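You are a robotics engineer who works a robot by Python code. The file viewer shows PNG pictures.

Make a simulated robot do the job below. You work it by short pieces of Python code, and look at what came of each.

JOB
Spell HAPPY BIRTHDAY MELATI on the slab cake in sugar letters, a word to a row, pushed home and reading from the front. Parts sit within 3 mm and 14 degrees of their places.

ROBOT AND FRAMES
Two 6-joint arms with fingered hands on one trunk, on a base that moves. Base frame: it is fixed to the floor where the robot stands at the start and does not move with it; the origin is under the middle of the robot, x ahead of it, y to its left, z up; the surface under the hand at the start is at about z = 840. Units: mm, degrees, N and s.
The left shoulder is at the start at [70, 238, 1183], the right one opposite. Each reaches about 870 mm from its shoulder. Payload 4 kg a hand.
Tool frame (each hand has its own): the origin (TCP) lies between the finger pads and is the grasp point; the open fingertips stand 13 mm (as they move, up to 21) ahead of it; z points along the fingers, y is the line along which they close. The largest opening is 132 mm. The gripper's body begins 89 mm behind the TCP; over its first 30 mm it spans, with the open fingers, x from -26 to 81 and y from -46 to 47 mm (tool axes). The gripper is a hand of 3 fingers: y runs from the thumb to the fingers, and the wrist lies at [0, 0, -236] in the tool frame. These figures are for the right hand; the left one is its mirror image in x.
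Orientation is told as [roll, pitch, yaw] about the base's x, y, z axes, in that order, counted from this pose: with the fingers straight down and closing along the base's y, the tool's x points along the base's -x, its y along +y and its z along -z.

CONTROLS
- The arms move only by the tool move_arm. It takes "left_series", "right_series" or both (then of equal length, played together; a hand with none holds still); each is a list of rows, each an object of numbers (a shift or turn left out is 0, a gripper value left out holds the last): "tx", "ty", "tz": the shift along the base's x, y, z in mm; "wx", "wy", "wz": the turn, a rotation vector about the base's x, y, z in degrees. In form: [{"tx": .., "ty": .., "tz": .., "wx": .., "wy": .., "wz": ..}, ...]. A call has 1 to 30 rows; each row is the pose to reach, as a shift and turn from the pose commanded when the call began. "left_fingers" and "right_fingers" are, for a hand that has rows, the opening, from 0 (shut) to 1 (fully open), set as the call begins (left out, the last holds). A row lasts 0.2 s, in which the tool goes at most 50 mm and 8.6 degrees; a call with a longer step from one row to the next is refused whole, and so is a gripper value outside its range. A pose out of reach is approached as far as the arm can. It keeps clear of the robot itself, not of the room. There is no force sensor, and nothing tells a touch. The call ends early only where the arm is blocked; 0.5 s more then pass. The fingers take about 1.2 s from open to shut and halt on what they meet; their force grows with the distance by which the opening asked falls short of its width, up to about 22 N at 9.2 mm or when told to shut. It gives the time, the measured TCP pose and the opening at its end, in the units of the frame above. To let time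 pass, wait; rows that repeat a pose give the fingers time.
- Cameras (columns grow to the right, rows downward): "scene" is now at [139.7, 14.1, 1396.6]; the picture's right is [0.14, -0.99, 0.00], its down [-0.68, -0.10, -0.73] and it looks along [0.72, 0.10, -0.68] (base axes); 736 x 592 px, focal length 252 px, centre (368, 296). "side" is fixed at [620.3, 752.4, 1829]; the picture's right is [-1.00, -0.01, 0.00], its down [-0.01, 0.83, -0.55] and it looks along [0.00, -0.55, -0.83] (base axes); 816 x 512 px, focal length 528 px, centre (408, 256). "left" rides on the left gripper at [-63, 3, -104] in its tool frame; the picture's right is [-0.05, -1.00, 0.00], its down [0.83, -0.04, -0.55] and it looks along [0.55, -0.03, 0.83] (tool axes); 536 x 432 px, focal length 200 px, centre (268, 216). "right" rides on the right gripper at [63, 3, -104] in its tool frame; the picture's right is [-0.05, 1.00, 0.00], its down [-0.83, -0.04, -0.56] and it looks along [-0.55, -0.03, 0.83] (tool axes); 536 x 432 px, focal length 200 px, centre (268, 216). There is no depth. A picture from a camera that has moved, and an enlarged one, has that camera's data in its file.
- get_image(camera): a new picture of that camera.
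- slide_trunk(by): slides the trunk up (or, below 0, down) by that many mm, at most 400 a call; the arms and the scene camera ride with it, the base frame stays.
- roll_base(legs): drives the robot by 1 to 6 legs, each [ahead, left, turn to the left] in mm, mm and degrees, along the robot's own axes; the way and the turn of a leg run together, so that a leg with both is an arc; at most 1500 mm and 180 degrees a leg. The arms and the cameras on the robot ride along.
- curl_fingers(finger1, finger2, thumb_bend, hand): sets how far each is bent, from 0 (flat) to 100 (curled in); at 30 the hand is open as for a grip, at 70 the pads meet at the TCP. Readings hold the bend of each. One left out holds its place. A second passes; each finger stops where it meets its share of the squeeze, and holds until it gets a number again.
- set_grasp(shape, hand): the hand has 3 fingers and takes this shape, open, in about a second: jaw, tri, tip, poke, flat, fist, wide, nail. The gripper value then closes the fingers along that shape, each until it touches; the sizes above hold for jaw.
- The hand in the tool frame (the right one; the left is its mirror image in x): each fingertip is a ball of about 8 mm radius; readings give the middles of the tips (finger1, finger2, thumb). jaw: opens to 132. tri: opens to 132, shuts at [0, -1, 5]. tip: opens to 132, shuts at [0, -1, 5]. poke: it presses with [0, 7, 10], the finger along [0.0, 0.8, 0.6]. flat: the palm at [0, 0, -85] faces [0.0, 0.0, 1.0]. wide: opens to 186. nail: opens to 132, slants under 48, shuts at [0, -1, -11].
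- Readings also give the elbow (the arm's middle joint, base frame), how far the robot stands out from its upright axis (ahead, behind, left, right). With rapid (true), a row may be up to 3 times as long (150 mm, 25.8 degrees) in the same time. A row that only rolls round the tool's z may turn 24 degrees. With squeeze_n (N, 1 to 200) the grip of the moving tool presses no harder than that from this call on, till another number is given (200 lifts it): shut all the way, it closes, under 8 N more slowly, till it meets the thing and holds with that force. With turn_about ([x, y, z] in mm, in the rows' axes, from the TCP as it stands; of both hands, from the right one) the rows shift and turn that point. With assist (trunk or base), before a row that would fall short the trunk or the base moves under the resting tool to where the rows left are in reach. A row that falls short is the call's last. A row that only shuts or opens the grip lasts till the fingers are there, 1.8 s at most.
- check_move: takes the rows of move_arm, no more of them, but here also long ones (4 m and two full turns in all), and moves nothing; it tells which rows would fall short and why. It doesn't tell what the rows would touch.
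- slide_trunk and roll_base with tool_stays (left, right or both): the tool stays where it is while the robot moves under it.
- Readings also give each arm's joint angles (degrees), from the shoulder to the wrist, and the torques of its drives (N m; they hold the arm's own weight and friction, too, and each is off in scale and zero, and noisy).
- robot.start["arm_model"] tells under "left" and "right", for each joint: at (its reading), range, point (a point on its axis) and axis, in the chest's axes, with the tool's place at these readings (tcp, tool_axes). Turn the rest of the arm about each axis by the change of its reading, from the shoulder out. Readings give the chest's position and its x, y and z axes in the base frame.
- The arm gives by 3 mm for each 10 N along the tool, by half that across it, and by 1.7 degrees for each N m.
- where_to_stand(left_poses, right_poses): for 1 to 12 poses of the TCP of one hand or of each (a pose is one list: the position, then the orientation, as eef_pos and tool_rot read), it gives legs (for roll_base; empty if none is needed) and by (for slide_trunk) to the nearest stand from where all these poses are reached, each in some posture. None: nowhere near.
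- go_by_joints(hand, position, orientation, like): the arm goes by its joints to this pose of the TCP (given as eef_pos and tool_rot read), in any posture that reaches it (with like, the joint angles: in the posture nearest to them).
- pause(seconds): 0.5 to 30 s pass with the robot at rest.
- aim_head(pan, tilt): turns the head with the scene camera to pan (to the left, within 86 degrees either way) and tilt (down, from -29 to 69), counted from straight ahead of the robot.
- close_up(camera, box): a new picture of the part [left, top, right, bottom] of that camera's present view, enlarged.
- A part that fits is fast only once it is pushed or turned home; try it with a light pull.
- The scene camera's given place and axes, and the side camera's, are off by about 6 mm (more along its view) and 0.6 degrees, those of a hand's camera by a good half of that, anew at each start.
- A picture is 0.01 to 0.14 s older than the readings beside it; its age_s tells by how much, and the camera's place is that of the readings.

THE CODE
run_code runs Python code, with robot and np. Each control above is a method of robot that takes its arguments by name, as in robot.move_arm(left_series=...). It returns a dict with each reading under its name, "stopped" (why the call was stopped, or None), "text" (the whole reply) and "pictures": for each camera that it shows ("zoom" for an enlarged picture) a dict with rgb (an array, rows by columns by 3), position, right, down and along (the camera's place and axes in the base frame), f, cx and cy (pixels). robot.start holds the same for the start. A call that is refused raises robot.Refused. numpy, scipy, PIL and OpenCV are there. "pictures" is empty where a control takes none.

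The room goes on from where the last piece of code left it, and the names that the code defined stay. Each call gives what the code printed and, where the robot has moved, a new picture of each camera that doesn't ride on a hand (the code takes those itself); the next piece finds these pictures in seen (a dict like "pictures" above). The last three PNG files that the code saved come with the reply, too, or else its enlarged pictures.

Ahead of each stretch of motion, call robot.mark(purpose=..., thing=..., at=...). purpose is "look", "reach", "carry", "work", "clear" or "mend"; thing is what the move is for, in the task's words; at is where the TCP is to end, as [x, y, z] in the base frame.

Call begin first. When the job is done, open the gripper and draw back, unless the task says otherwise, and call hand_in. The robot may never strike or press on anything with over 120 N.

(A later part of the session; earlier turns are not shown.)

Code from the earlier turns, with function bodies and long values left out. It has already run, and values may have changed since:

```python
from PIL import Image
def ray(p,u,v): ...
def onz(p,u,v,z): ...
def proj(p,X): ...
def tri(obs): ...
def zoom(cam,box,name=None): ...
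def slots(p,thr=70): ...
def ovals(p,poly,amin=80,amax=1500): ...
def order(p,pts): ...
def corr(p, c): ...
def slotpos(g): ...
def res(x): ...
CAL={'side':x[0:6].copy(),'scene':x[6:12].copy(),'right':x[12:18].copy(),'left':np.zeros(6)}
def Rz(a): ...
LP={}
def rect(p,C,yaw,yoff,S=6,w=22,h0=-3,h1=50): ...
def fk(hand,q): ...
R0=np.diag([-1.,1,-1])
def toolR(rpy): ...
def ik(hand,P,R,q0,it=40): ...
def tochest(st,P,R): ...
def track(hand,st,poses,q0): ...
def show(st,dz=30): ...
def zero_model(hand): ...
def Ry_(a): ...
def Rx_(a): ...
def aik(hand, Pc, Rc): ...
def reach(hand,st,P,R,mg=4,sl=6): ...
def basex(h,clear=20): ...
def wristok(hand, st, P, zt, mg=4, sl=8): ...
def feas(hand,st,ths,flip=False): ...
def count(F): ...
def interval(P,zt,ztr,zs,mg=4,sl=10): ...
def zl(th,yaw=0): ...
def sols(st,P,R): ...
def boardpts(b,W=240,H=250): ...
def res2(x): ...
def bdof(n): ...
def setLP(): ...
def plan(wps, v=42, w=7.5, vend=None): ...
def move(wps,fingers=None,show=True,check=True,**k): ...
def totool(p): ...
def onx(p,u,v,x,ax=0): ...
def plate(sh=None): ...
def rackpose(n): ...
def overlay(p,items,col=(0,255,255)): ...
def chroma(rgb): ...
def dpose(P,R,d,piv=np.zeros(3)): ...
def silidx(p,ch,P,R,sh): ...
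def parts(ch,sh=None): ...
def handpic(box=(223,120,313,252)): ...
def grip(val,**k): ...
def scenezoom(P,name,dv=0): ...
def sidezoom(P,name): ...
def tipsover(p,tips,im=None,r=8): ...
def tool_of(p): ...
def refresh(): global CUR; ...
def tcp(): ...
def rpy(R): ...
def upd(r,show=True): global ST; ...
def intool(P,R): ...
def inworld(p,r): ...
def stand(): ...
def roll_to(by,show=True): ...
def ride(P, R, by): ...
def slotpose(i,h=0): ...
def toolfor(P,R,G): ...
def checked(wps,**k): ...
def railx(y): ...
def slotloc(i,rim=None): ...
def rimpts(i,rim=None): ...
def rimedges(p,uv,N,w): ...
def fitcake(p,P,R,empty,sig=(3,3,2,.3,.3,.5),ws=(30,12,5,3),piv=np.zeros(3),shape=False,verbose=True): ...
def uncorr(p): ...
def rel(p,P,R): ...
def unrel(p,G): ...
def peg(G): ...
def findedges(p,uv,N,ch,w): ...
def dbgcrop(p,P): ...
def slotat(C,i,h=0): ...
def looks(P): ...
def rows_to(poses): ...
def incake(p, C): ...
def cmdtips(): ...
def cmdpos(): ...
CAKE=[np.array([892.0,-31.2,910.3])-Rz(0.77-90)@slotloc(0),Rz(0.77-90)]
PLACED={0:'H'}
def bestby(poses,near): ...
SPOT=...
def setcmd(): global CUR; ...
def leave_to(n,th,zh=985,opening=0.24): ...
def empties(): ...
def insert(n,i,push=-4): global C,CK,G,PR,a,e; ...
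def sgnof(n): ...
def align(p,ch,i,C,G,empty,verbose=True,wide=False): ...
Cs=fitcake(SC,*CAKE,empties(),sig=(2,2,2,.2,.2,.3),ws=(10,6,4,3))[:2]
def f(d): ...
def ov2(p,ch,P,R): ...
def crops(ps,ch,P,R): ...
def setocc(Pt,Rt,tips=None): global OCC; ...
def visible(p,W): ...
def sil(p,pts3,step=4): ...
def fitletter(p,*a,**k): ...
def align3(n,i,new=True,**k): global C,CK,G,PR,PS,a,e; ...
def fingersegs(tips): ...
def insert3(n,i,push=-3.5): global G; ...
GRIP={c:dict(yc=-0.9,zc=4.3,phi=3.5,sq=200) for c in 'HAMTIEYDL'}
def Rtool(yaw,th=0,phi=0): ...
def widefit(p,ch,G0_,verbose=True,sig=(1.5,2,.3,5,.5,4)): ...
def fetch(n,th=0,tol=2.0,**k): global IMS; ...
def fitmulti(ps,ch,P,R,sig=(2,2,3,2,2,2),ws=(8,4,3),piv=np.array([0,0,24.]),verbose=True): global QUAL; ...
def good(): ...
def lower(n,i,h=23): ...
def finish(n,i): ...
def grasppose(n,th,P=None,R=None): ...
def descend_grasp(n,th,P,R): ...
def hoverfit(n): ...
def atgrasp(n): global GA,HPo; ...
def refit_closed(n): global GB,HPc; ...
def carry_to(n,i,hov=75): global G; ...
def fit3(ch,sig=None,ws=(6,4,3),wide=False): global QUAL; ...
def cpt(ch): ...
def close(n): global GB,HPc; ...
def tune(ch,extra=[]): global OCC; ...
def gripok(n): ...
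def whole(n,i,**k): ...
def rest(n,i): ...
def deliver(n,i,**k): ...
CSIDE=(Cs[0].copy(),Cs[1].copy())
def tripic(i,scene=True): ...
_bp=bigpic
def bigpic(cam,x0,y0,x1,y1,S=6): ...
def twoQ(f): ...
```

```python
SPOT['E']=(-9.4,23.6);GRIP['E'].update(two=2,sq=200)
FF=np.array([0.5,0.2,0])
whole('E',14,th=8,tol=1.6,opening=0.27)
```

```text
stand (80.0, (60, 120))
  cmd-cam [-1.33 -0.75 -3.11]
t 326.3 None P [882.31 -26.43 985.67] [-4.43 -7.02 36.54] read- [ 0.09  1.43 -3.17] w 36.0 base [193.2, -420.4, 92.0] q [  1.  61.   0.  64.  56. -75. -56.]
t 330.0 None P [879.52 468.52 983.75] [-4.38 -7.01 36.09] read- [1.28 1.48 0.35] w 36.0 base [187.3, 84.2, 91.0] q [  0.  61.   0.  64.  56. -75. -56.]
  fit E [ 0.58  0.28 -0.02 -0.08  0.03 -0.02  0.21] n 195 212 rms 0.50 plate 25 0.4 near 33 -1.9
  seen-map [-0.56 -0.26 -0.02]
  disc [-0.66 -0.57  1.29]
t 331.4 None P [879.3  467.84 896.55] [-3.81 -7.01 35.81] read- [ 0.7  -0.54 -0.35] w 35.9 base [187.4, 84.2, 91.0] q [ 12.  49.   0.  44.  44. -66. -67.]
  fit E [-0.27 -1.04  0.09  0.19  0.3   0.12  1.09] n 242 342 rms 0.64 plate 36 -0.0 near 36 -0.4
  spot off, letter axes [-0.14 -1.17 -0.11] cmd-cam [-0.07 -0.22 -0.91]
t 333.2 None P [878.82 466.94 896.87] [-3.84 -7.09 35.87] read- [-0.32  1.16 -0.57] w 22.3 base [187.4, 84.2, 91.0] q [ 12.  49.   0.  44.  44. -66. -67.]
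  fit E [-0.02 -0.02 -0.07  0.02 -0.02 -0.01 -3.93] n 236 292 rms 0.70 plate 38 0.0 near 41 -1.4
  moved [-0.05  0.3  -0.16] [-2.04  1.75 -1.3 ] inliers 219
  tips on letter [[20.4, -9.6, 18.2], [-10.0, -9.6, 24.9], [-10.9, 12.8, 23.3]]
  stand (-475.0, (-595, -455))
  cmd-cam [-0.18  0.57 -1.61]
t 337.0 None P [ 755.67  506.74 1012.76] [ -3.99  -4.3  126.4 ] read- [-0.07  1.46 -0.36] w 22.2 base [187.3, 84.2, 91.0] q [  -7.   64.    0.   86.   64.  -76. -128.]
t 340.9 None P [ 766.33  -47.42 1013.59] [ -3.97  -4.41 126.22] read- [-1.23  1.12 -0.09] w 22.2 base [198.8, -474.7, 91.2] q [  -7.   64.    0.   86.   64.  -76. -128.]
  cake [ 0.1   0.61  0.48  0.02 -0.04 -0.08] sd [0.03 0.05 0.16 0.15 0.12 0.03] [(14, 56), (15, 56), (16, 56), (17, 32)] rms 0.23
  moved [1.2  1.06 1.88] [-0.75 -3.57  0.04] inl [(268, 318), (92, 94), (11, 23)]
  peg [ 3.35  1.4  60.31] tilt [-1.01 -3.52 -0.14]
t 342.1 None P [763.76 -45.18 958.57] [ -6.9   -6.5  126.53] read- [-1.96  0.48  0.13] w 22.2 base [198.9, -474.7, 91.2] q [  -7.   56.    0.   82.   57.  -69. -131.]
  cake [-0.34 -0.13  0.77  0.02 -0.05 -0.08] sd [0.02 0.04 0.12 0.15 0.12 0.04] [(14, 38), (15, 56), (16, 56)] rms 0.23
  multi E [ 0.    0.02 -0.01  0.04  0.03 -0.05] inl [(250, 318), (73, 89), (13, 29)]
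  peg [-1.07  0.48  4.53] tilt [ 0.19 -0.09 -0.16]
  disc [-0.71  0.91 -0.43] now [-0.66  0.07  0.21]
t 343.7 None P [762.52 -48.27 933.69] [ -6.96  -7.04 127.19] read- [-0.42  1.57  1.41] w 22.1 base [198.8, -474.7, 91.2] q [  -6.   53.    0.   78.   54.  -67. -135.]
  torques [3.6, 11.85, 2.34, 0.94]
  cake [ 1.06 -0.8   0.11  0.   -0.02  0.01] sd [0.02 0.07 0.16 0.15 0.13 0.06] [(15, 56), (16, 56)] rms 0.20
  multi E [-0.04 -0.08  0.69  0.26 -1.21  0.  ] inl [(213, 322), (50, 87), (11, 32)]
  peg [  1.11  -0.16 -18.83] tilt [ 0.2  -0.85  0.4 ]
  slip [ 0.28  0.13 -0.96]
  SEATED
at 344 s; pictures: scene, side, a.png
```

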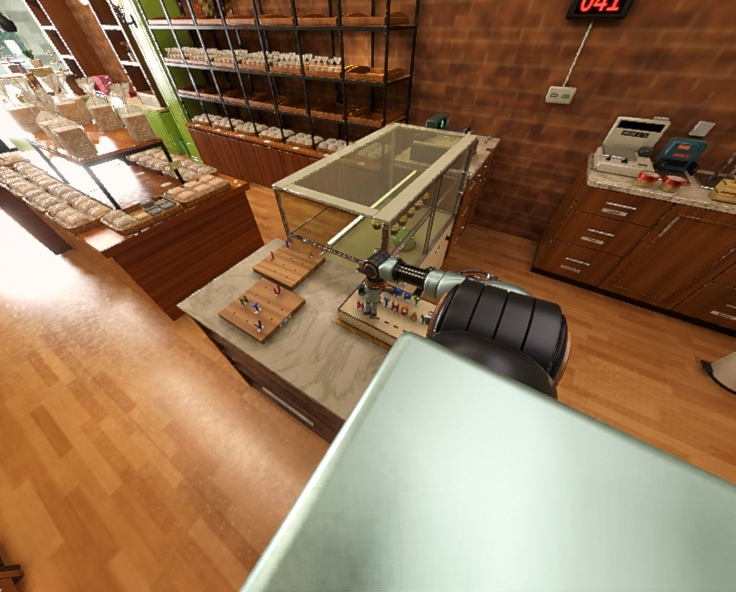

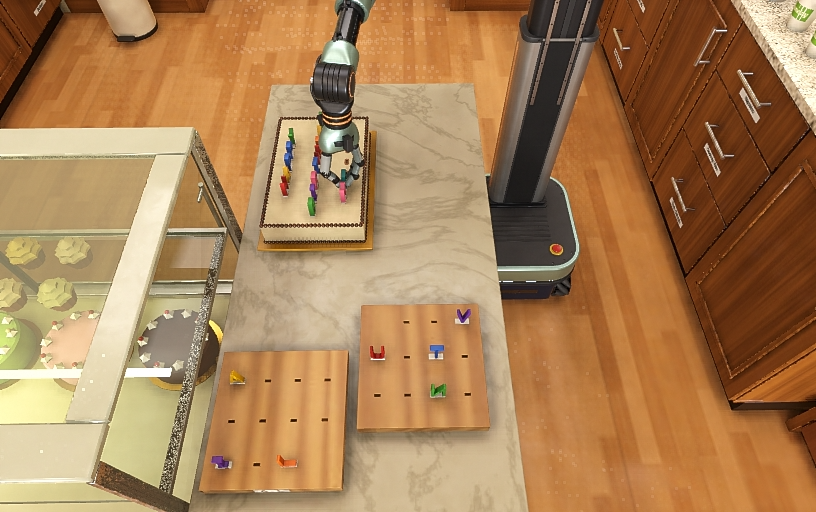

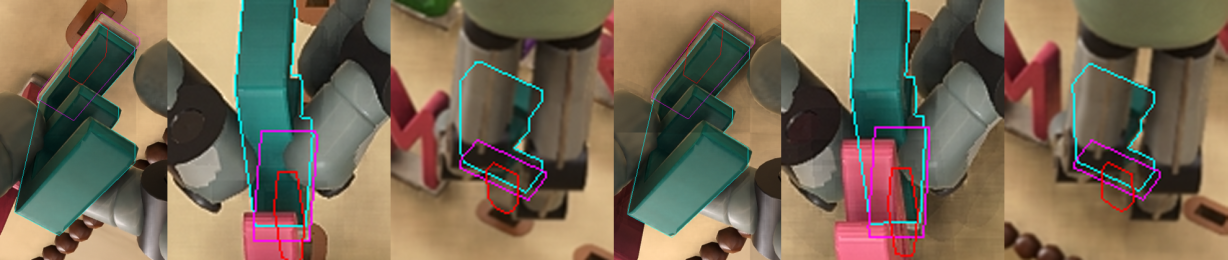

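```python
SPOT['L']=(-9.9,23.0);GRIP['L'].update(two=2,sq=200)
fetch('L',th=0,tol=1.5,opening=0.3)
```

```text
stand (125.0, (105, 185))
  cmd-cam [ 0.3   1.65 -1.68]
t 348.3 None P [834.85 -58.34 984.56] [ 0.91  0.09 35.37] read- [-0.15 -0.26  0.44] w 39.1 base [198.9, -474.7, 91.2] q [  7.  57.   0.  64.  58. -82. -56.]
t 352.1 None P [821.62 548.89 985.21] [ 0.88 -0.04 35.62] read- [-0.22 -1.69  0.19] w 39.1 base [186.2, 134.2, 91.3] q [  7.  57.   0.  64.  58. -82. -56.]
  fit L [ 0.19 -0.44  0.09 -0.18 -0.08 -0.31 -0.26] n 179 179 rms 0.57 plate 23 -0.1 near 18 -3.1
  seen-map [-0.23  0.51  0.09]
  disc [0.37 1.65 0.04]
t 353.5 None P [823.28 541.74 895.94] [ 0.82 -0.34 35.54] read- [ 0.02  0.86 -0.64] w 39.1 base [186.1, 134.4, 91.3] q [ 13.  47.   0.  46.  49. -72. -66.]
  fit L [-0.82  0.07  0.15 -0.23 -0.06 -0.38  0.18] n 293 299 rms 0.57 plate 0 None near 27 -2.4
  spot off, letter axes [-0.02  0.66  0.1 ] cmd-cam [-0.15  0.48 -0.17]
t 354.7 None P [821.07 543.32 895.85] [ 0.84 -0.35 35.7 ] read- [ 2.03 -0.22 -0.75] w 26.5 base [186.1, 134.4, 91.3] q [ 13.  47.   0.  46.  49. -72. -66.]
  fit L [ 0.    0.    0.04  0.02 -0.04  0.    0.22] n 211 228 rms 0.43 plate 0 None near 28 -0.1
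  moved [-1.12  1.68  0.09] [-3.43 -0.49 -0.56] inliers 198
  tips on letter [[22.3, -14.0, 20.0], [-10.1, -12.2, 22.8], [-10.6, 11.3, 21.8]]
at 355 s; pictures: scene, side, a.png
```

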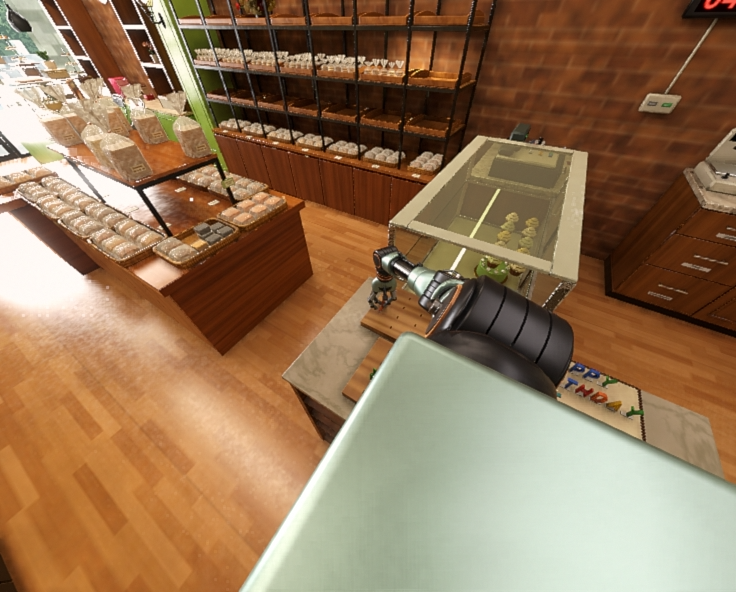

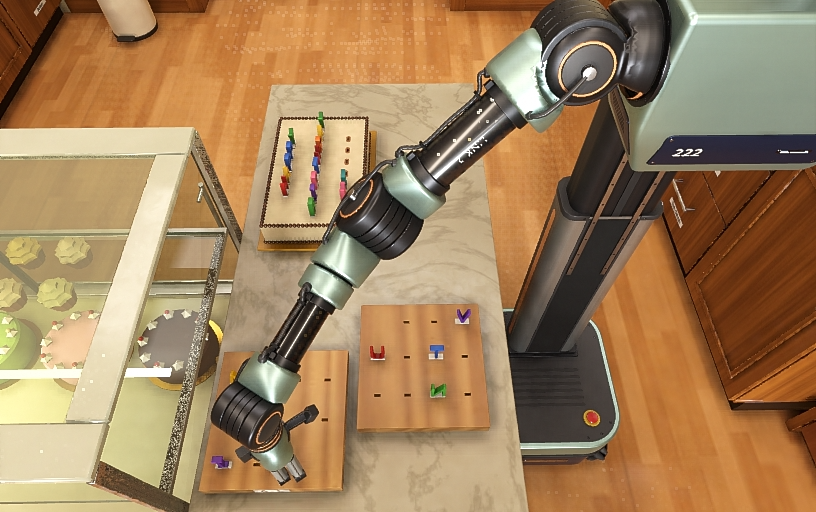

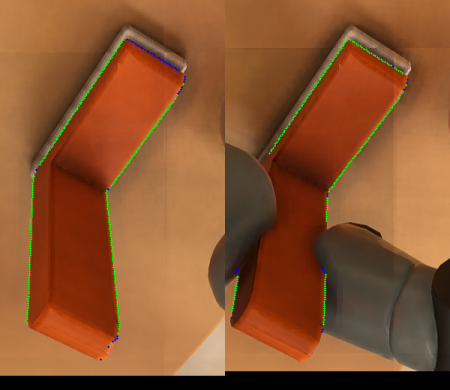

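```python
deliver('L',15)
```

```text
stand (-490.0, (-620, -470))
  cmd-cam [ 1.91 -1.28 -0.16]
t 358.7 None P [ 750.65  536.54 1011.19] [ -2.43   1.05 125.74] read- [-0.35  1.86 -0.09] w 23.3 base [186.1, 134.4, 91.3] q [  -9.   65.    0.   89.   63.  -80. -125.]
t 362.4 None P [ 761.14  -86.09 1011.05] [ -2.44   1.19 125.81] read- [ 0.06 -0.41  0.55] w 23.4 base [195.0, -488.5, 91.2] q [  -9.   65.    0.   89.   62.  -80. -125.]
  cake [-0.5  -0.75  0.16  0.03 -0.1  -0.08] sd [0.03 0.04 0.18 0.15 0.11 0.03] [(15, 56), (16, 56), (17, 56), (18, 56)] rms 0.27
  moved [ 0.68 -2.4   1.07] [ 5.4  -0.44 -0.77] inl [(167, 252), (58, 64), (10, 20)]
  peg [ 1.62  1.3  57.5 ] tilt [ 5.27 -0.28 -0.8 ]
t 363.5 None P [763.94 -85.38 959.94] [  1.6   -2.12 126.62] read- [ 0.36  0.28 -0.64] w 23.4 base [194.9, -488.6, 91.2] q [  -2.   56.    0.   76.   60.  -80. -137.]
  cake [-0.72 -0.27  0.87 -0.   -0.01 -0.02] sd [0.03 0.05 0.14 0.15 0.1  0.04] [(15, 35), (16, 56), (17, 56), (18, 22)] rms 0.22
  multi L [ 0.05 -0.04  0.12  0.23  0.09  0.06] inl [(170, 252), (51, 60), (12, 22)]
  peg [ 0.83 -0.11  5.93] tilt [0.31 0.06 0.03]
  disc [-0.87 -0.89  0.56] now [-0.25  1.26 -0.46]
t 365.2 None P [763.35 -84.38 933.76] [  1.6   -2.31 126.72] read- [ 2.05  0.68 -0.76] w 25.3 base [194.9, -488.6, 91.2] q [   0.   51.    0.   72.   56.  -78. -140.]
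  torques [4.24, 13.36, 2.31, 1.28]
  cake [-0.76 -1.39  0.11 -0.01 -0.02  0.06] sd [0.03 0.09 0.2  0.14 0.13 0.06] [(16, 56), (17, 56)] rms 0.23
  multi L [ 0.26  0.42  0.64 -0.69 -1.43  0.13] inl [(224, 272), (34, 63), (6, 21)]
  peg [  1.03   0.3  -18.6 ] tilt [-0.48 -1.2   0.18]
  slip [ 0.74  0.39 -0.91]
  SEATED
at 365 s; pictures: scene, side, a.png
```

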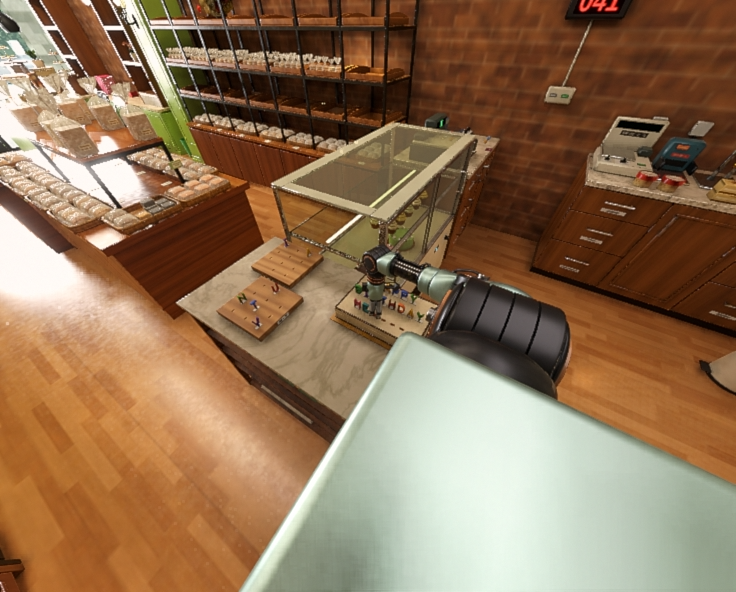

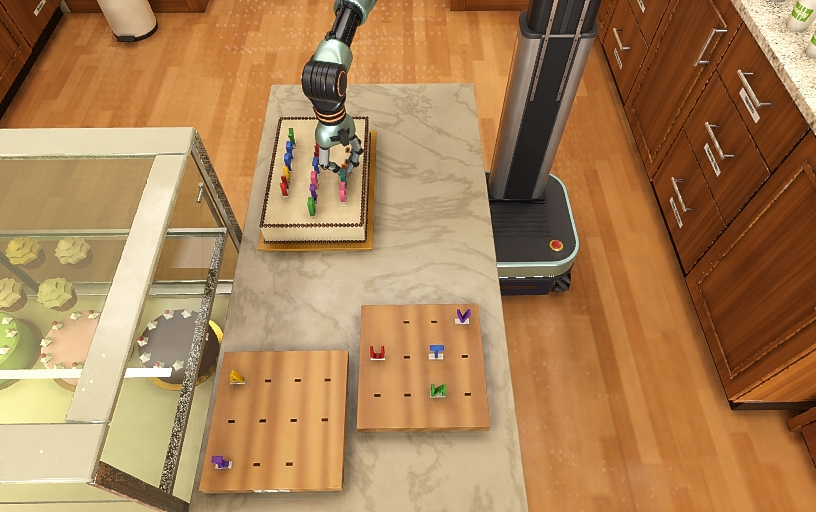

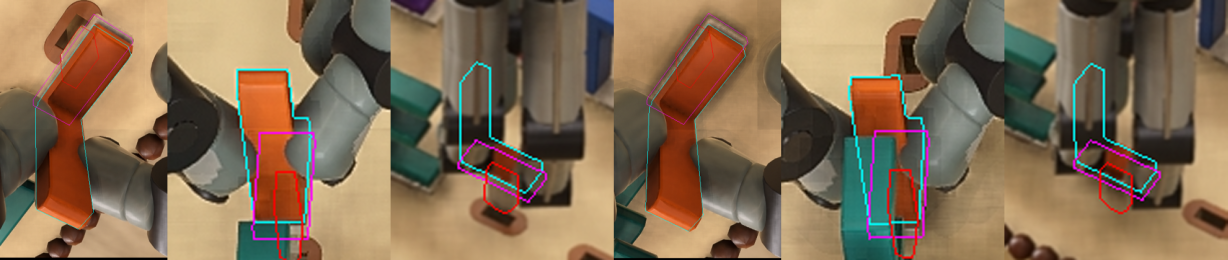

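```python
SPOT['A']=(0.4,34.5);GRIP['A'].update(two=2,sq=200)
whole('A1',16,th=18,tol=1.8,opening=0.27,zh=988)
```

```text
stand (15.0, (-5, 50))
  cmd-cam [ 0.62  0.64 -2.58]
t 369.8 None P [ 934.29 -114.34  987.73] [ -9.55 -15.06  37.03] read- [ 0.11  1.14 -0.13] w 34.3 base [194.9, -488.6, 91.2] q [ -3.  63.   0.  63.  50. -68. -54.]
t 373.6 None P [926.83 396.57 987.97] [ -9.56 -15.08  37.18] read- [-1.83  0.53 -0.97] w 34.3 base [188.1, 21.0, 91.4] q [ -3.  63.   0.  63.  50. -68. -54.]
  fit A [-1.97  0.2  -0.02 -0.08  0.13 -0.08  0.77] n 180 180 rms 0.35 plate 26 -0.0 near 21 0.4
  seen-map [ 2.02 -0.12 -0.02]
  disc [ 0.26 -0.59 -0.12]
t 374.8 None P [926.53 393.9  905.13] [ -9.59 -15.05  37.17] read- [ 1.37  0.9  -0.43] w 34.3 base [188.1, 21.0, 91.4] q [  9.  51.   0.  44.  38. -60. -64.]
  fit A [-0.64  0.01  0.03 -0.13 -0.08  0.01  1.28] n 257 260 rms 0.47 plate 0 None near 42 0.1
  spot off, letter axes [-0.22 -0.04  0.23] cmd-cam [ 0.74 -0.2   0.4 ]
t 376.0 None P [926.89 393.15 905.89] [ -9.72 -15.06  37.14] read- [0.01 1.35 0.51] w 24.4 base [188.1, 21.0, 91.4] q [  9.  51.   0.  44.  38. -60. -64.]
  fit A [ 0.03  0.04  0.03 -0.1   0.05 -0.    1.1 ] n 162 166 rms 0.46 plate 0 None near 32 0.1
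  moved [0.21 1.78 0.19] [-4.14 -0.7  -0.2 ] inliers 148
  tips on letter [[27.3, -12.3, 21.0], [-0.1, -10.3, 33.7], [-2.4, 11.2, 33.0]]
  stand (-610.0, (-745, -590))
  cmd-cam [ 0.44  0.96 -0.22]
t 380.1 None P [ 752.06  494.63 1022.53] [-13.37 -13.43 127.87] read- [-0.56  1.17 -1.13] w 22.1 base [188.1, 21.0, 91.4] q [  -9.   65.    0.   89.   62.  -62. -125.]
t 383.8 None P [ 763.72 -131.18 1020.6 ] [-13.37 -13.41 127.85] read- [-0.12  1.18 -0.  ] w 22.1 base [196.0, -606.5, 91.3] q [  -9.   65.    0.   88.   62.  -62. -125.]
  cake [-0.12 -0.42  0.26  0.02  0.07  0.04] sd [0.03 0.04 0.15 0.15 0.13 0.04] [(16, 56), (17, 56), (18, 56)] rms 0.25
  moved [ 1.83 -1.84  0.84] [ 3.81  0.42 -1.71] inl [(183, 214), (71, 78), (5, 24)]
  peg [-1.39  2.4  56.96] tilt [ 3.46  0.43 -1.67]
t 385.0 None P [ 762.8  -132.81  968.91] [-10.46 -15.1  128.53] read- [-0.1   1.41  0.29] w 22.0 base [195.9, -606.6, 91.3] q [  -3.   55.    0.   78.   60.  -62. -137.]
  cake [ 0.94 -1.42  0.32  0.01 -0.01 -0.08] sd [0.03 0.04 0.1  0.15 0.12 0.04] [(16, 43), (17, 56), (18, 56)] rms 0.23
  multi A [ 0.18  0.12  0.25  0.18 -0.06 -0.33] inl [(185, 216), (55, 71), (3, 26)]
  peg [-0.13 -0.41  5.55] tilt [ 0.39  0.06 -0.48]
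  disc [-0.68 -1.37  0.83] now [ 0.53 -0.07  0.16]
t 386.5 None P [ 764.96 -131.7   944.54] [ -9.95 -15.17 128.91] read- [ 0.14 -1.3  -0.34] w 21.9 base [195.9, -606.6, 91.3] q [  -0.   51.    0.   73.   58.  -62. -142.]
  torques [4.13, 13.0, 2.48, 1.22]
  cake [-0.23  0.18  0.89 -0.02  0.   -0.07] sd [0.02 0.07 0.14 0.14 0.13 0.06] [(17, 56), (18, 56)] rms 0.24
  multi A [ 0.02 -0.27  0.32  0.13  1.08 -0.02] inl [(182, 212), (53, 68), (1, 22)]
  peg [ -0.76  -0.41 -19.04] tilt [0.12 0.89 0.01]
  slip [-0.68 -0.26 -0.12]
  SEATED
at 386 s; pictures: scene, side, a.png
```

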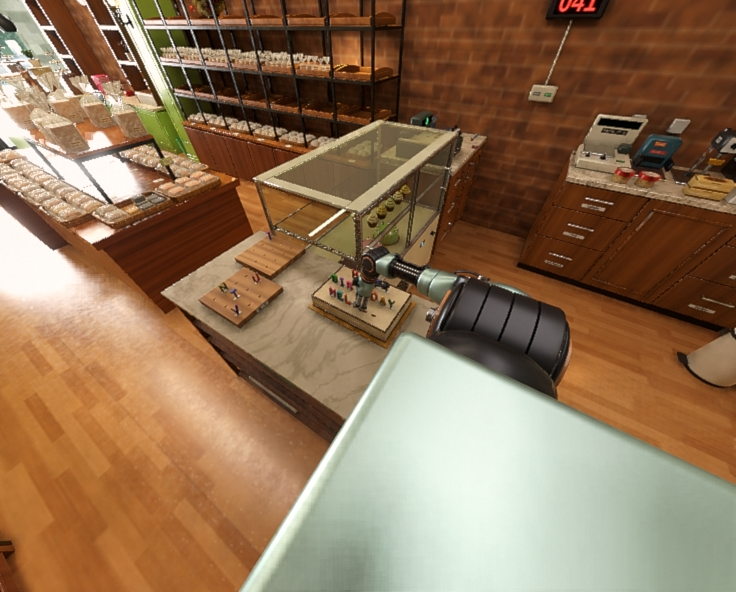

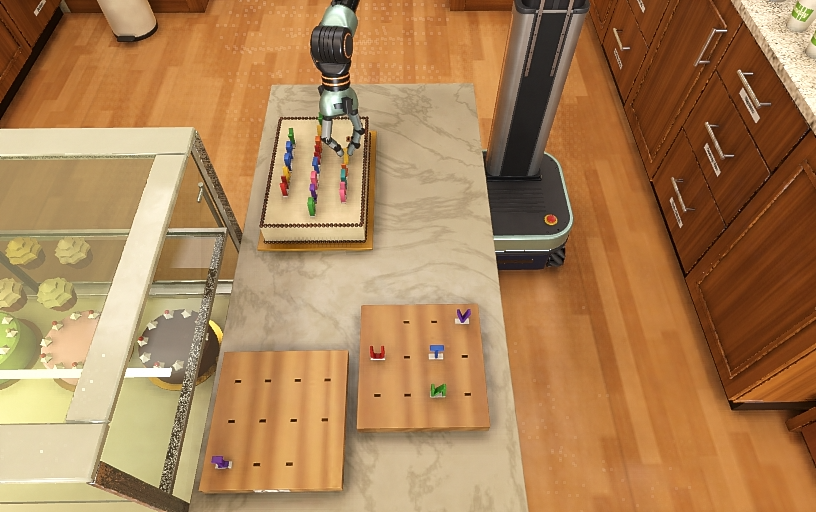

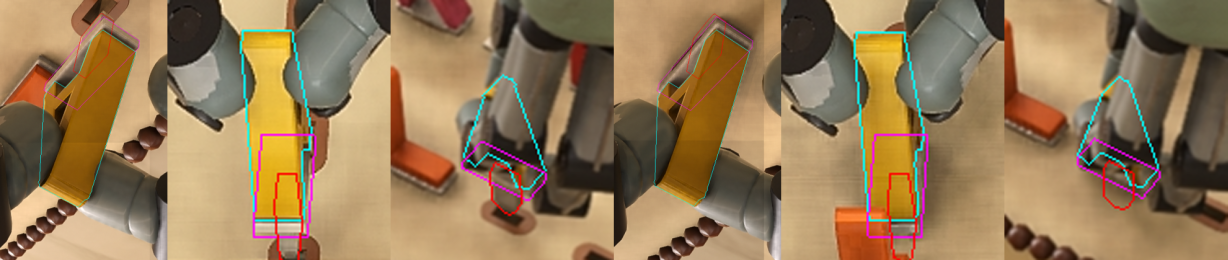

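```python
FF=np.array([0.6,0.2,0])
whole('T2',17,tol=1.9,zh=992,opening=0.27)
```

```text
stand (-250.0, (-270, 40))
  cmd-cam [ 0.39 -0.31 -2.55]
t 392.7 None P [567.99 -17.32 991.59] [  2.04   0.71 -32.94] read- [ 0.51  0.52 -1.19] w 36.3 base [195.9, -606.6, 91.3] q [ 32.  18.   0.  66.  15. -97.  27.]
t 395.7 None P [562.56 341.28 991.  ] [  1.58   1.07 -32.77] read- [-1.86  0.32 -0.8 ] w 36.3 base [193.3, -252.1, 91.2] q [ 33.  18.   0.  65.  15. -97.  27.]
  fit T [ 0.18 -0.4   0.1   0.07 -0.05 -0.07  0.8 ] n 145 152 rms 0.61 plate 25 0.1 near 21 -0.3
  seen-map [ 0.21 -0.37  0.1 ]
  disc [-0.81 -1.92  0.36]
t 396.9 None P [563.55 341.44 912.01] [  2.05   1.07 -33.29] read- [ 0.85 -1.14  0.39] w 36.3 base [193.3, -252.2, 91.2] q [ 34.  15.   0.  49.  13. -82.  25.]
  fit T [-0.08  0.37  0.13  0.22  0.06 -0.15  1.14] n 208 222 rms 0.52 plate 35 0.0 near 36 0.0
  spot off, letter axes [-0.11  0.78  0.17] cmd-cam [ 0.11  0.24 -0.08]
t 398.1 None P [563.76 341.59 912.5 ] [  2.08   1.08 -33.3 ] read- [ 0.84 -1.09  0.4 ] w 7.1 base [193.3, -252.2, 91.2] q [ 34.  15.   0.  49.  13. -82.  25.]
  fit T [-0.03 -0.02  0.02  0.12 -0.05  0.05 -0.11] n 104 126 rms 0.59 plate 34 0.0 near 37 0.0
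  moved [-0.95 -3.57  0.06] [ 4.33 -0.64  0.92] inliers 110
  tips on letter [[-0.0, 12.2, 38.6], [31.1, 13.8, 37.1], [-0.2, -10.3, 38.5]]
  stand (-585.0, (-705, -565))
  cmd-cam [-0.16  0.08 -0.44]
t 402.0 None P [ 755.56  159.77 1027.62] [  -2.28   -1.27 -124.17] read- [ 0.44  1.83 -0.02] w 6.5 base [193.3, -252.2, 91.2] q [ -5.  66.   0.  85.  69. -83. 121.]
t 404.8 None P [ 763.43 -176.18 1028.69] [  -2.21   -1.08 -124.2 ] read- [-0.63 -0.52 -0.49] w 6.5 base [201.7, -587.0, 91.2] q [ -5.  66.   0.  85.  69. -83. 121.]
  cake [-0.17 -0.95  0.25  0.01 -0.01  0.03] sd [0.11 0.1  0.45 0.15 0.15 0.09] [(17, 56), (18, 50)] rms 0.25
  moved [0.6  1.19 0.79] [-0.59 -0.27  0.41] inl [(104, 146), (85, 87), (34, 38)]
  peg [ 5.29  3.57 58.38] tilt [-0.77 -0.16  0.62]
t 406.6 None P [ 758.22 -169.66  975.78] [  -1.84   -0.39 -125.  ] read- [-1.82 -0.44 -2.38] w 6.5 base [201.7, -586.9, 91.2] q [ -1.  56.   0.  80.  58. -82. 117.]
  cake [-0.5  -1.01  0.48  0.   -0.01 -0.  ] sd [0.2  0.15 0.8  0.15 0.15 0.19] [(17, 30)] rms 0.25
  multi T [ 0.07 -0.05 -0.11  0.06 -0.43  0.08] inl [(108, 145), (70, 80), (30, 36)]
  peg [-0.82 -0.68  5.18] tilt [-0.   -0.25 -0.06]
  disc [-2.88  1.22 -0.86] now [-2.05 -0.7  -0.84]
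t 408.2 None P [ 757.78 -171.7   950.74] [  -1.8    -0.27 -124.9 ] read- [-0.18  0.3   0.66] w 6.4 base [201.7, -586.9, 91.2] q [  0.  52.   0.  76.  55. -81. 115.]
  torques [4.93, 12.19, 2.32, 1.12]
  cake [ 0.45 -1.77  0.2  -0.   -0.   -0.01] sd [0.81 0.32 0.95 0.15 0.15 0.2 ] [(18, 13)] rms 0.09
  multi T [ 0.16  0.24  0.81  0.35  0.19 -0.31] inl [(102, 152), (66, 78)]
  peg [  0.15   0.3  -18.75] tilt [ 0.44  0.   -0.28]
  slip [ 0.25  0.38 -0.83]
  SEATED
at 408 s; pictures: scene, side, a.png
```

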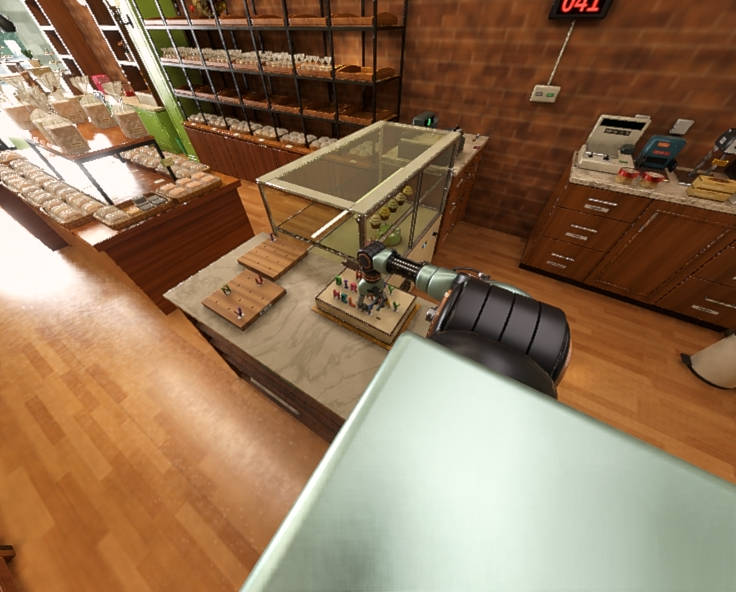

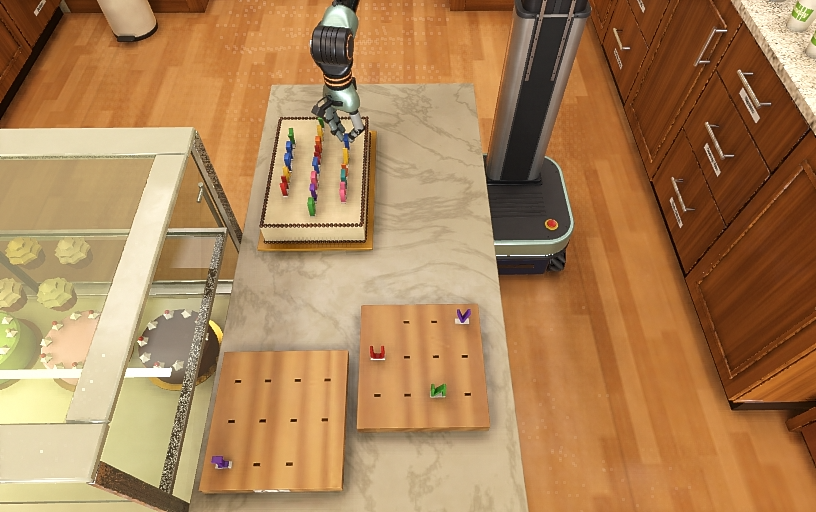

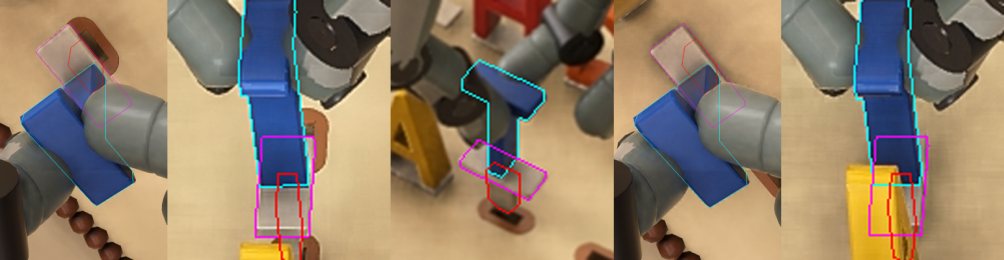

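```python
import inspect
print(tcp())
print(PLACED)
print(SPOT.get('I1'), GRIP.get('I'), GRIP.get('I1'))
bigpic('side',245,80,380,235)
```

```text
(array([ 757.78, -171.7 ,  950.74]), array([[ 0.57,  0.82, -0.03],
       [ 0.82, -0.57,  0.01],
       [-0.  , -0.03, -1.  ]]))
{0: 'H', 1: 'A', 2: 'P', 3: 'P', 4: 'Y', 5: 'B', 6: 'I', 7: 'R', 8: 'T', 9: 'H', 10: 'D', 11: 'A', 12: 'Y', 13: 'M', 14: 'E', 15: 'L', 16: 'A', 17: 'T'}
None {'yc': -0.9, 'zc': 4.3, 'phi': 3.5, 'sq': 200, 'two': 2} None
at 408 s; pictures: 2859_zoom.png, 2860_zoom.png, 2861_zoom.png
```

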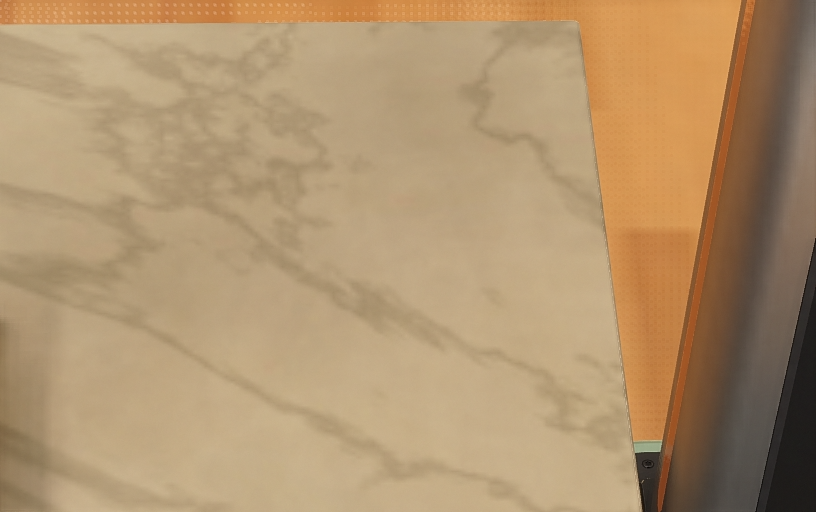

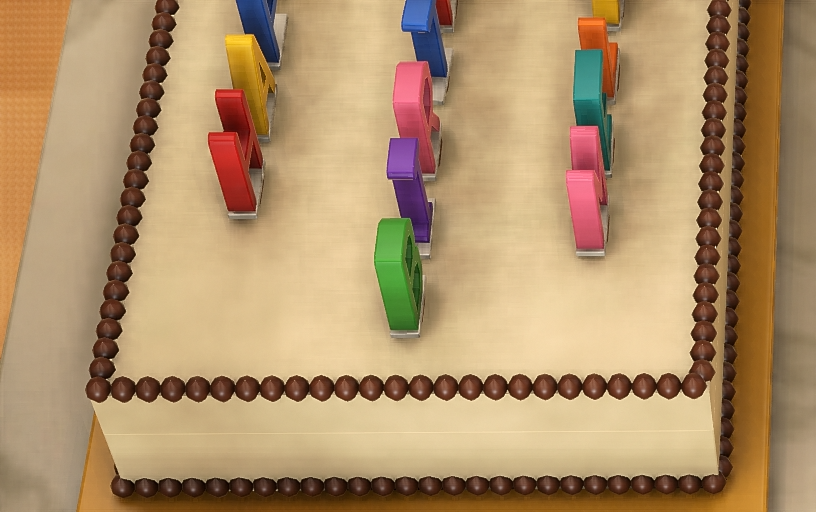

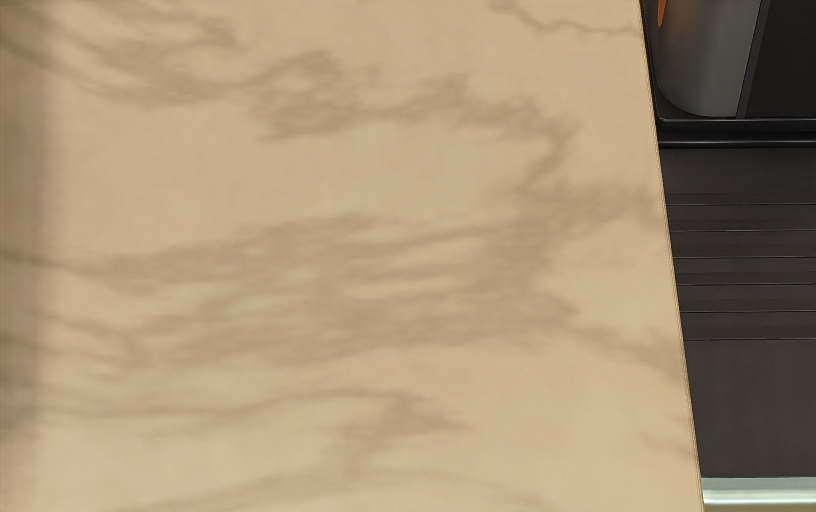

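```python
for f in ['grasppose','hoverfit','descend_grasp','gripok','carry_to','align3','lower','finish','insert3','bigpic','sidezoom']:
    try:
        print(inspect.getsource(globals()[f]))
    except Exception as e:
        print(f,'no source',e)
print('FF',FF,'LP',LP['I1'])
print(grasppose('I1',18))
r=robot.get_image(camera='side')
Image.fromarray(r['pictures']['side']['rgb']).save('a.png')
```

```text
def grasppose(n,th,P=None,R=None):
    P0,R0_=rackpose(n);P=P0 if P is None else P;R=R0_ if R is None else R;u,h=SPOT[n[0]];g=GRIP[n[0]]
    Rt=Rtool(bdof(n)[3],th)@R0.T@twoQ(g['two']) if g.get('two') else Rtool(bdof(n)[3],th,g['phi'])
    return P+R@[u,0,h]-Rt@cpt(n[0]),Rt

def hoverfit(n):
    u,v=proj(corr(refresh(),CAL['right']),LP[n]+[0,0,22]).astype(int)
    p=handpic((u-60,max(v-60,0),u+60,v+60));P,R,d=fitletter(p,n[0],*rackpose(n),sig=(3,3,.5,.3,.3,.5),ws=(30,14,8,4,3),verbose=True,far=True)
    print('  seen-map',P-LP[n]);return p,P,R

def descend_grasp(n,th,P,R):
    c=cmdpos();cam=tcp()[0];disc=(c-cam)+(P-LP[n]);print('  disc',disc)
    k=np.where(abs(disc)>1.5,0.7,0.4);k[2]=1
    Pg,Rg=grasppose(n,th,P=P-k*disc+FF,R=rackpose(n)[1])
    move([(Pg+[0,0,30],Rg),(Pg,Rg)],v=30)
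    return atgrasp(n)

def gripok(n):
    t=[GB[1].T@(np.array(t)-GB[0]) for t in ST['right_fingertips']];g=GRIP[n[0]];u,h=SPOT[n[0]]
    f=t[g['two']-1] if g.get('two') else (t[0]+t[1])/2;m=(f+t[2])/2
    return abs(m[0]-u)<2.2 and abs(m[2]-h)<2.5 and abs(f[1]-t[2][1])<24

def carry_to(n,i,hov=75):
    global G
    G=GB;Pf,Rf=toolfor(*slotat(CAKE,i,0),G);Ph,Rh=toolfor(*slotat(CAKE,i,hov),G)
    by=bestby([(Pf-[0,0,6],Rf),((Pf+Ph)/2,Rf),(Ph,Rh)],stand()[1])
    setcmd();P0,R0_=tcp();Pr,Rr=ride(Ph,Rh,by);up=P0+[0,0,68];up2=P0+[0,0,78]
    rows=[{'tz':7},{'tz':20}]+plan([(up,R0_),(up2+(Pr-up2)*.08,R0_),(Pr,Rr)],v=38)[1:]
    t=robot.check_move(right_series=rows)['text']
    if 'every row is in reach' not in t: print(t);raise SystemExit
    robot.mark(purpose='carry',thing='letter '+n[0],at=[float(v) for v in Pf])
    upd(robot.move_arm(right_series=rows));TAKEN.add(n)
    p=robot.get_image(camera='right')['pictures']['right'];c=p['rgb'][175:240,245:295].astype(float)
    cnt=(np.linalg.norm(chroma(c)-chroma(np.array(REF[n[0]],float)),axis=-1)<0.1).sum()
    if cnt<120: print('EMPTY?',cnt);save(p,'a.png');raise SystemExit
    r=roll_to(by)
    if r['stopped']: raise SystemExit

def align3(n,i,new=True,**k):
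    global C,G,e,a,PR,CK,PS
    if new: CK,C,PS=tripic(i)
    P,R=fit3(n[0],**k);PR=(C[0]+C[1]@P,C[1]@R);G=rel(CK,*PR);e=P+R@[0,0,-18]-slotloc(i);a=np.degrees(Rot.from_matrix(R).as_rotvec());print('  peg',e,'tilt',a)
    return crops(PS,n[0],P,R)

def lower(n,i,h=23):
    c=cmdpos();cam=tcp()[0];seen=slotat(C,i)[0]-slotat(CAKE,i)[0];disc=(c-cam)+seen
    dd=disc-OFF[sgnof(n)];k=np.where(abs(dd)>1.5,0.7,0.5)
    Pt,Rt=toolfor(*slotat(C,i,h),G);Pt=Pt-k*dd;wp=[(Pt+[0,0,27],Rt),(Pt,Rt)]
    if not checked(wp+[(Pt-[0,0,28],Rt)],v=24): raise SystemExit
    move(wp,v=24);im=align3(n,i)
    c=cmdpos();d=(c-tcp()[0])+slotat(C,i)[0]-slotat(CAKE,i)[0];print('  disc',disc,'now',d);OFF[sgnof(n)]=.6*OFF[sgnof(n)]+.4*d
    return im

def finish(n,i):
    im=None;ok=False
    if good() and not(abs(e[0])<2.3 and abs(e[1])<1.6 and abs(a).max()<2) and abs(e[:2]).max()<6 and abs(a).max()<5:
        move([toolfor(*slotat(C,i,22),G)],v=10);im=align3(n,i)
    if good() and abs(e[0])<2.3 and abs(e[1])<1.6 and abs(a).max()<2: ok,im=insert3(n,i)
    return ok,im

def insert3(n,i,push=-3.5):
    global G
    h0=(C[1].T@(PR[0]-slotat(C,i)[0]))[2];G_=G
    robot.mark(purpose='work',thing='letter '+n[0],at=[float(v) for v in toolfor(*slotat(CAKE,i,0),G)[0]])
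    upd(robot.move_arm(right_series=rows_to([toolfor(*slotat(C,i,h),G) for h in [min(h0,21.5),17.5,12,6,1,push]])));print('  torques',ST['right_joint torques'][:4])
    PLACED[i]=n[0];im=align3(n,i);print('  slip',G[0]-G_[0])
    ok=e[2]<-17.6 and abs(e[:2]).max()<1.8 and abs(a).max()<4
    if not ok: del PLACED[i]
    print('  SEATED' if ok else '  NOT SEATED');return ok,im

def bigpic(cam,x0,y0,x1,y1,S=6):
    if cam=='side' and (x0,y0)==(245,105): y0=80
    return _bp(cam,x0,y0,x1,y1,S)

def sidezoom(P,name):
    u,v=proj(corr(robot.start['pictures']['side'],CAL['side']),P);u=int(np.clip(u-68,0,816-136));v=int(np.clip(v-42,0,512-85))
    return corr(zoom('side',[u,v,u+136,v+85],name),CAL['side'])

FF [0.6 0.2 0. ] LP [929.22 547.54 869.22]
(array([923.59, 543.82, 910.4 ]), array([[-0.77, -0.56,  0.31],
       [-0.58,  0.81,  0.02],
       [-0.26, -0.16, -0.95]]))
at 408 s; pictures: a.png
```

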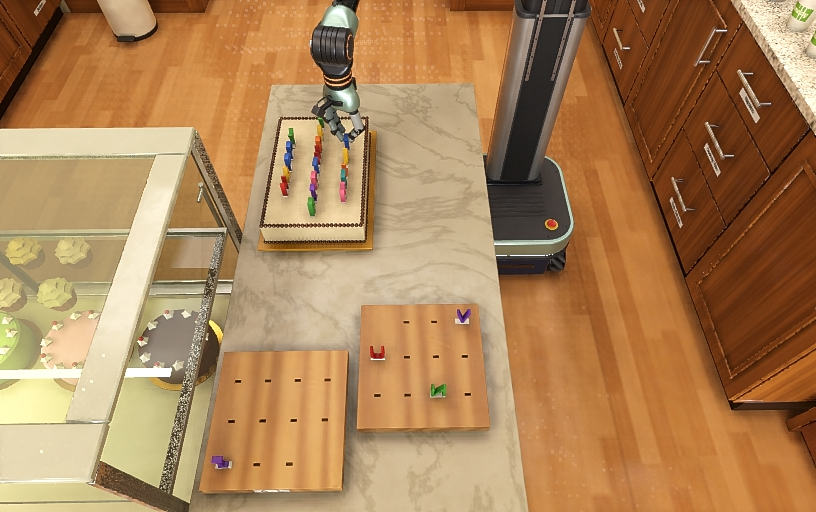

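```python
FF=np.array([0.5,0.2,0])
okf=fetch('I1',th=18,tol=1.7,zh=992,opening=0.27)
print(okf, gripok('I1') if okf else None)
```

```text
stand (160.0, (140, 200))
  cmd-cam [ 0.12 -0.24 -3.09]
t 413.9 None P [ 938.72 -203.68  992.79] [ -9.51 -15.37  36.85] read- [ 1.48 -0.62 -0.99] w 36.4 base [201.7, -586.9, 91.2] q [ -2.  63.   0.  63.  49. -69. -54.]
t 417.9 None P [933.72 526.01 990.99] [ -9.81 -15.37  36.18] read- [-1.92  1.19  0.91] w 36.4 base [187.6, 154.7, 90.8] q [ -2.  63.   0.  63.  50. -69. -53.]
  fit I [-0.45  0.49  0.19 -0.05 -0.03  0.02  0.25] n 195 196 rms 0.55 plate 25 -1.1 near 27 0.4
  seen-map [ 0.45 -0.46  0.19]
  disc [-0.15 -1.69  1.4 ]
t 419.2 None P [924.04 542.4  910.26] [ -9.59 -15.34  36.72] read- [-0.54  1.3   1.44] w 36.4 base [186.4, 151.8, 90.5] q [ 14.  49.   0.  43.  34. -62. -64.]
  fit I [-1.41 -1.35 -0.07  0.15  0.14 -0.02  1.45] n 222 228 rms 0.75 plate 32 1.8 near 33 -0.0
  spot off, letter axes [-0.94 -2.09 -0.01] cmd-cam [-0.02  1.07  0.1 ]
False None
at 419 s; pictures: scene, side, a.png
```

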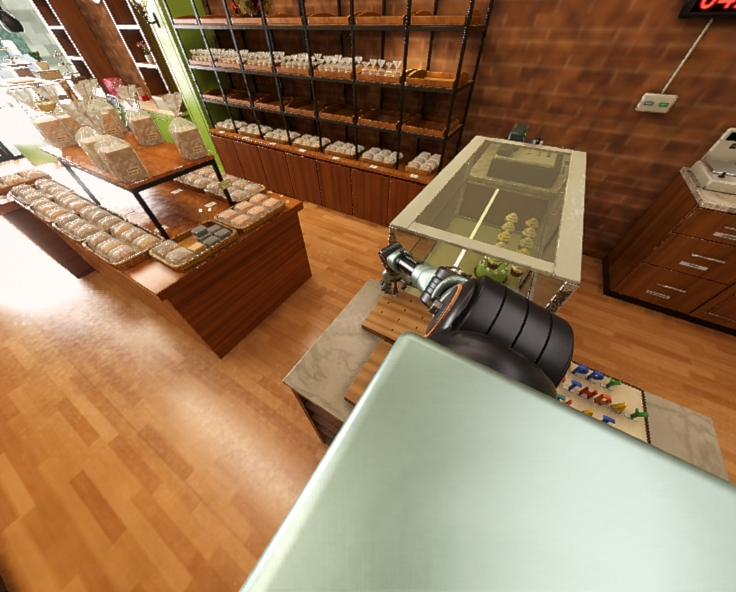

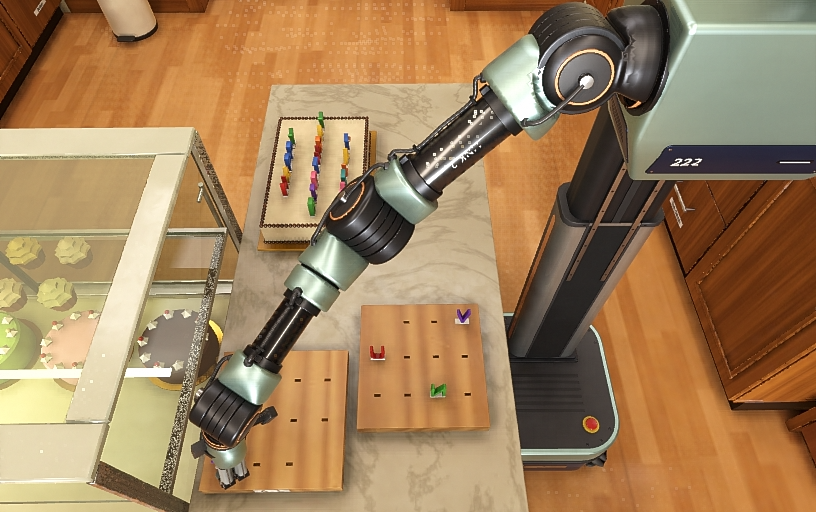

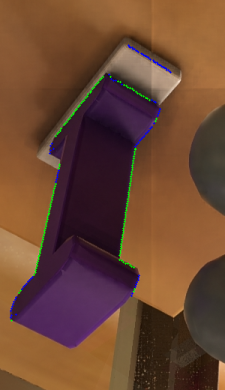

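```python
print(GA, tcp(), cmdpos())
print([np.round(GA[1].T@(np.array(t)-GA[0]),1).tolist() for t in ST['right_fingertips']])
p=robot.get_image(camera='right')['pictures']['right'];Image.fromarray(p['rgb']).save('a.png')
```

```text
(array([ 2.47,  7.61, 41.34]), array([[ 0.79,  0.56, -0.26],
       [ 0.54, -0.83, -0.16],
       [-0.31, -0.02, -0.95]])) (array([924.04, 542.4 , 910.26]), array([[-0.77, -0.55,  0.31],
       [-0.58,  0.82,  0.02],
       [-0.26, -0.16, -0.95]])) [924.02 543.46 910.36]
[[28.9, -9.9, 28.8], [9.9, -23.2, 35.6], [-8.5, 27.6, 42.1]]
at 419 s; pictures: scene, side, a.png
```

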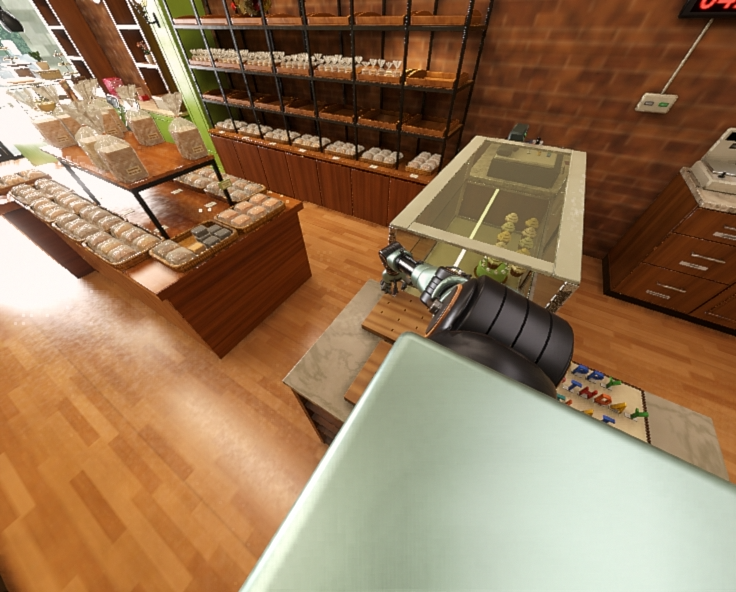

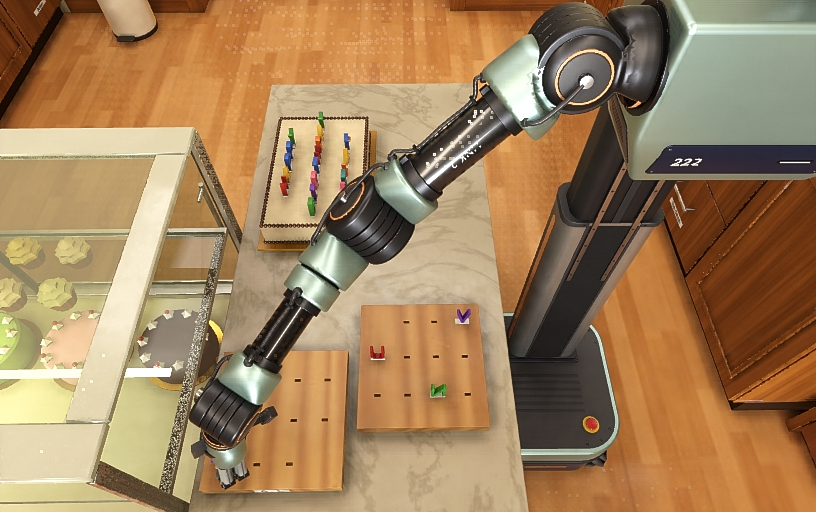

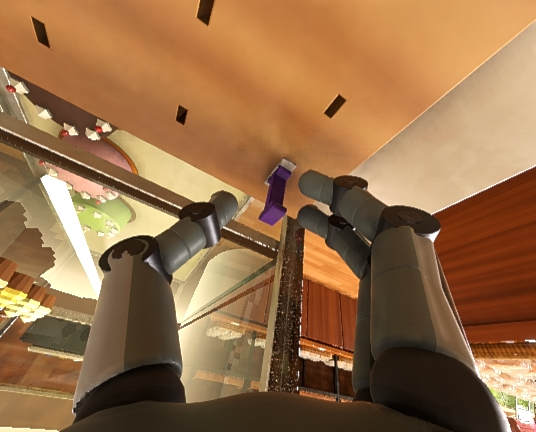

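```python
Rl=rackpose('I1')[1]
d=Rl@np.array([-0.8,-1.7,0]);print(d)
upd(robot.move_arm(right_series=[{'tx':float(d[0]),'ty':float(d[1])}]))
e0=atgrasp('I1');IMS=[dbgcrop(HPo,unrel(HPo,GA)[0])]
if abs(e0).max()<1.8:
    IMS.append(close('I1'));print(gripok('I1'))
Image.fromarray(np.hstack(IMS)).save('a.png')
```

```text
[0.76 1.72 0.  ]
t 419.7 None P [925.5  545.31 911.18] [ -9.55 -15.42  36.71] read- [-2.   -0.41 -0.28] w 36.4 base [186.4, 151.8, 90.5] q [ 14.  48.   0.  42.  34. -62. -64.]
  fit I [-1.92 -1.84 -0.14  0.22  0.28  0.03  1.88] n 226 229 rms 0.75 plate 35 0.7 near 33 -0.9
  spot off, letter axes [-0.37 -0.55 -0.37] cmd-cam [-0.69 -0.12 -0.83]
t 421.0 None P [925.75 544.71 911.08] [ -9.62 -15.41  36.72] read- [-1.35 -0.91 -0.98] w 24.0 base [186.4, 151.8, 90.5] q [ 14.  48.   0.  42.  34. -62. -64.]
  fit I [-0.05  0.03 -0.02  0.04 -0.01 -1.   -0.78] n 131 168 rms 0.83 plate 35 -0.1 near 31 -4.3
  moved [-0.81  1.84 -0.04] [-4.57 -0.58  0.03] inliers 104
  tips on letter [[29.1, -12.5, 28.0], [0.6, -10.3, 40.4], [-0.7, 12.0, 39.5]]
True
at 421 s; pictures: scene, side, a.png
```

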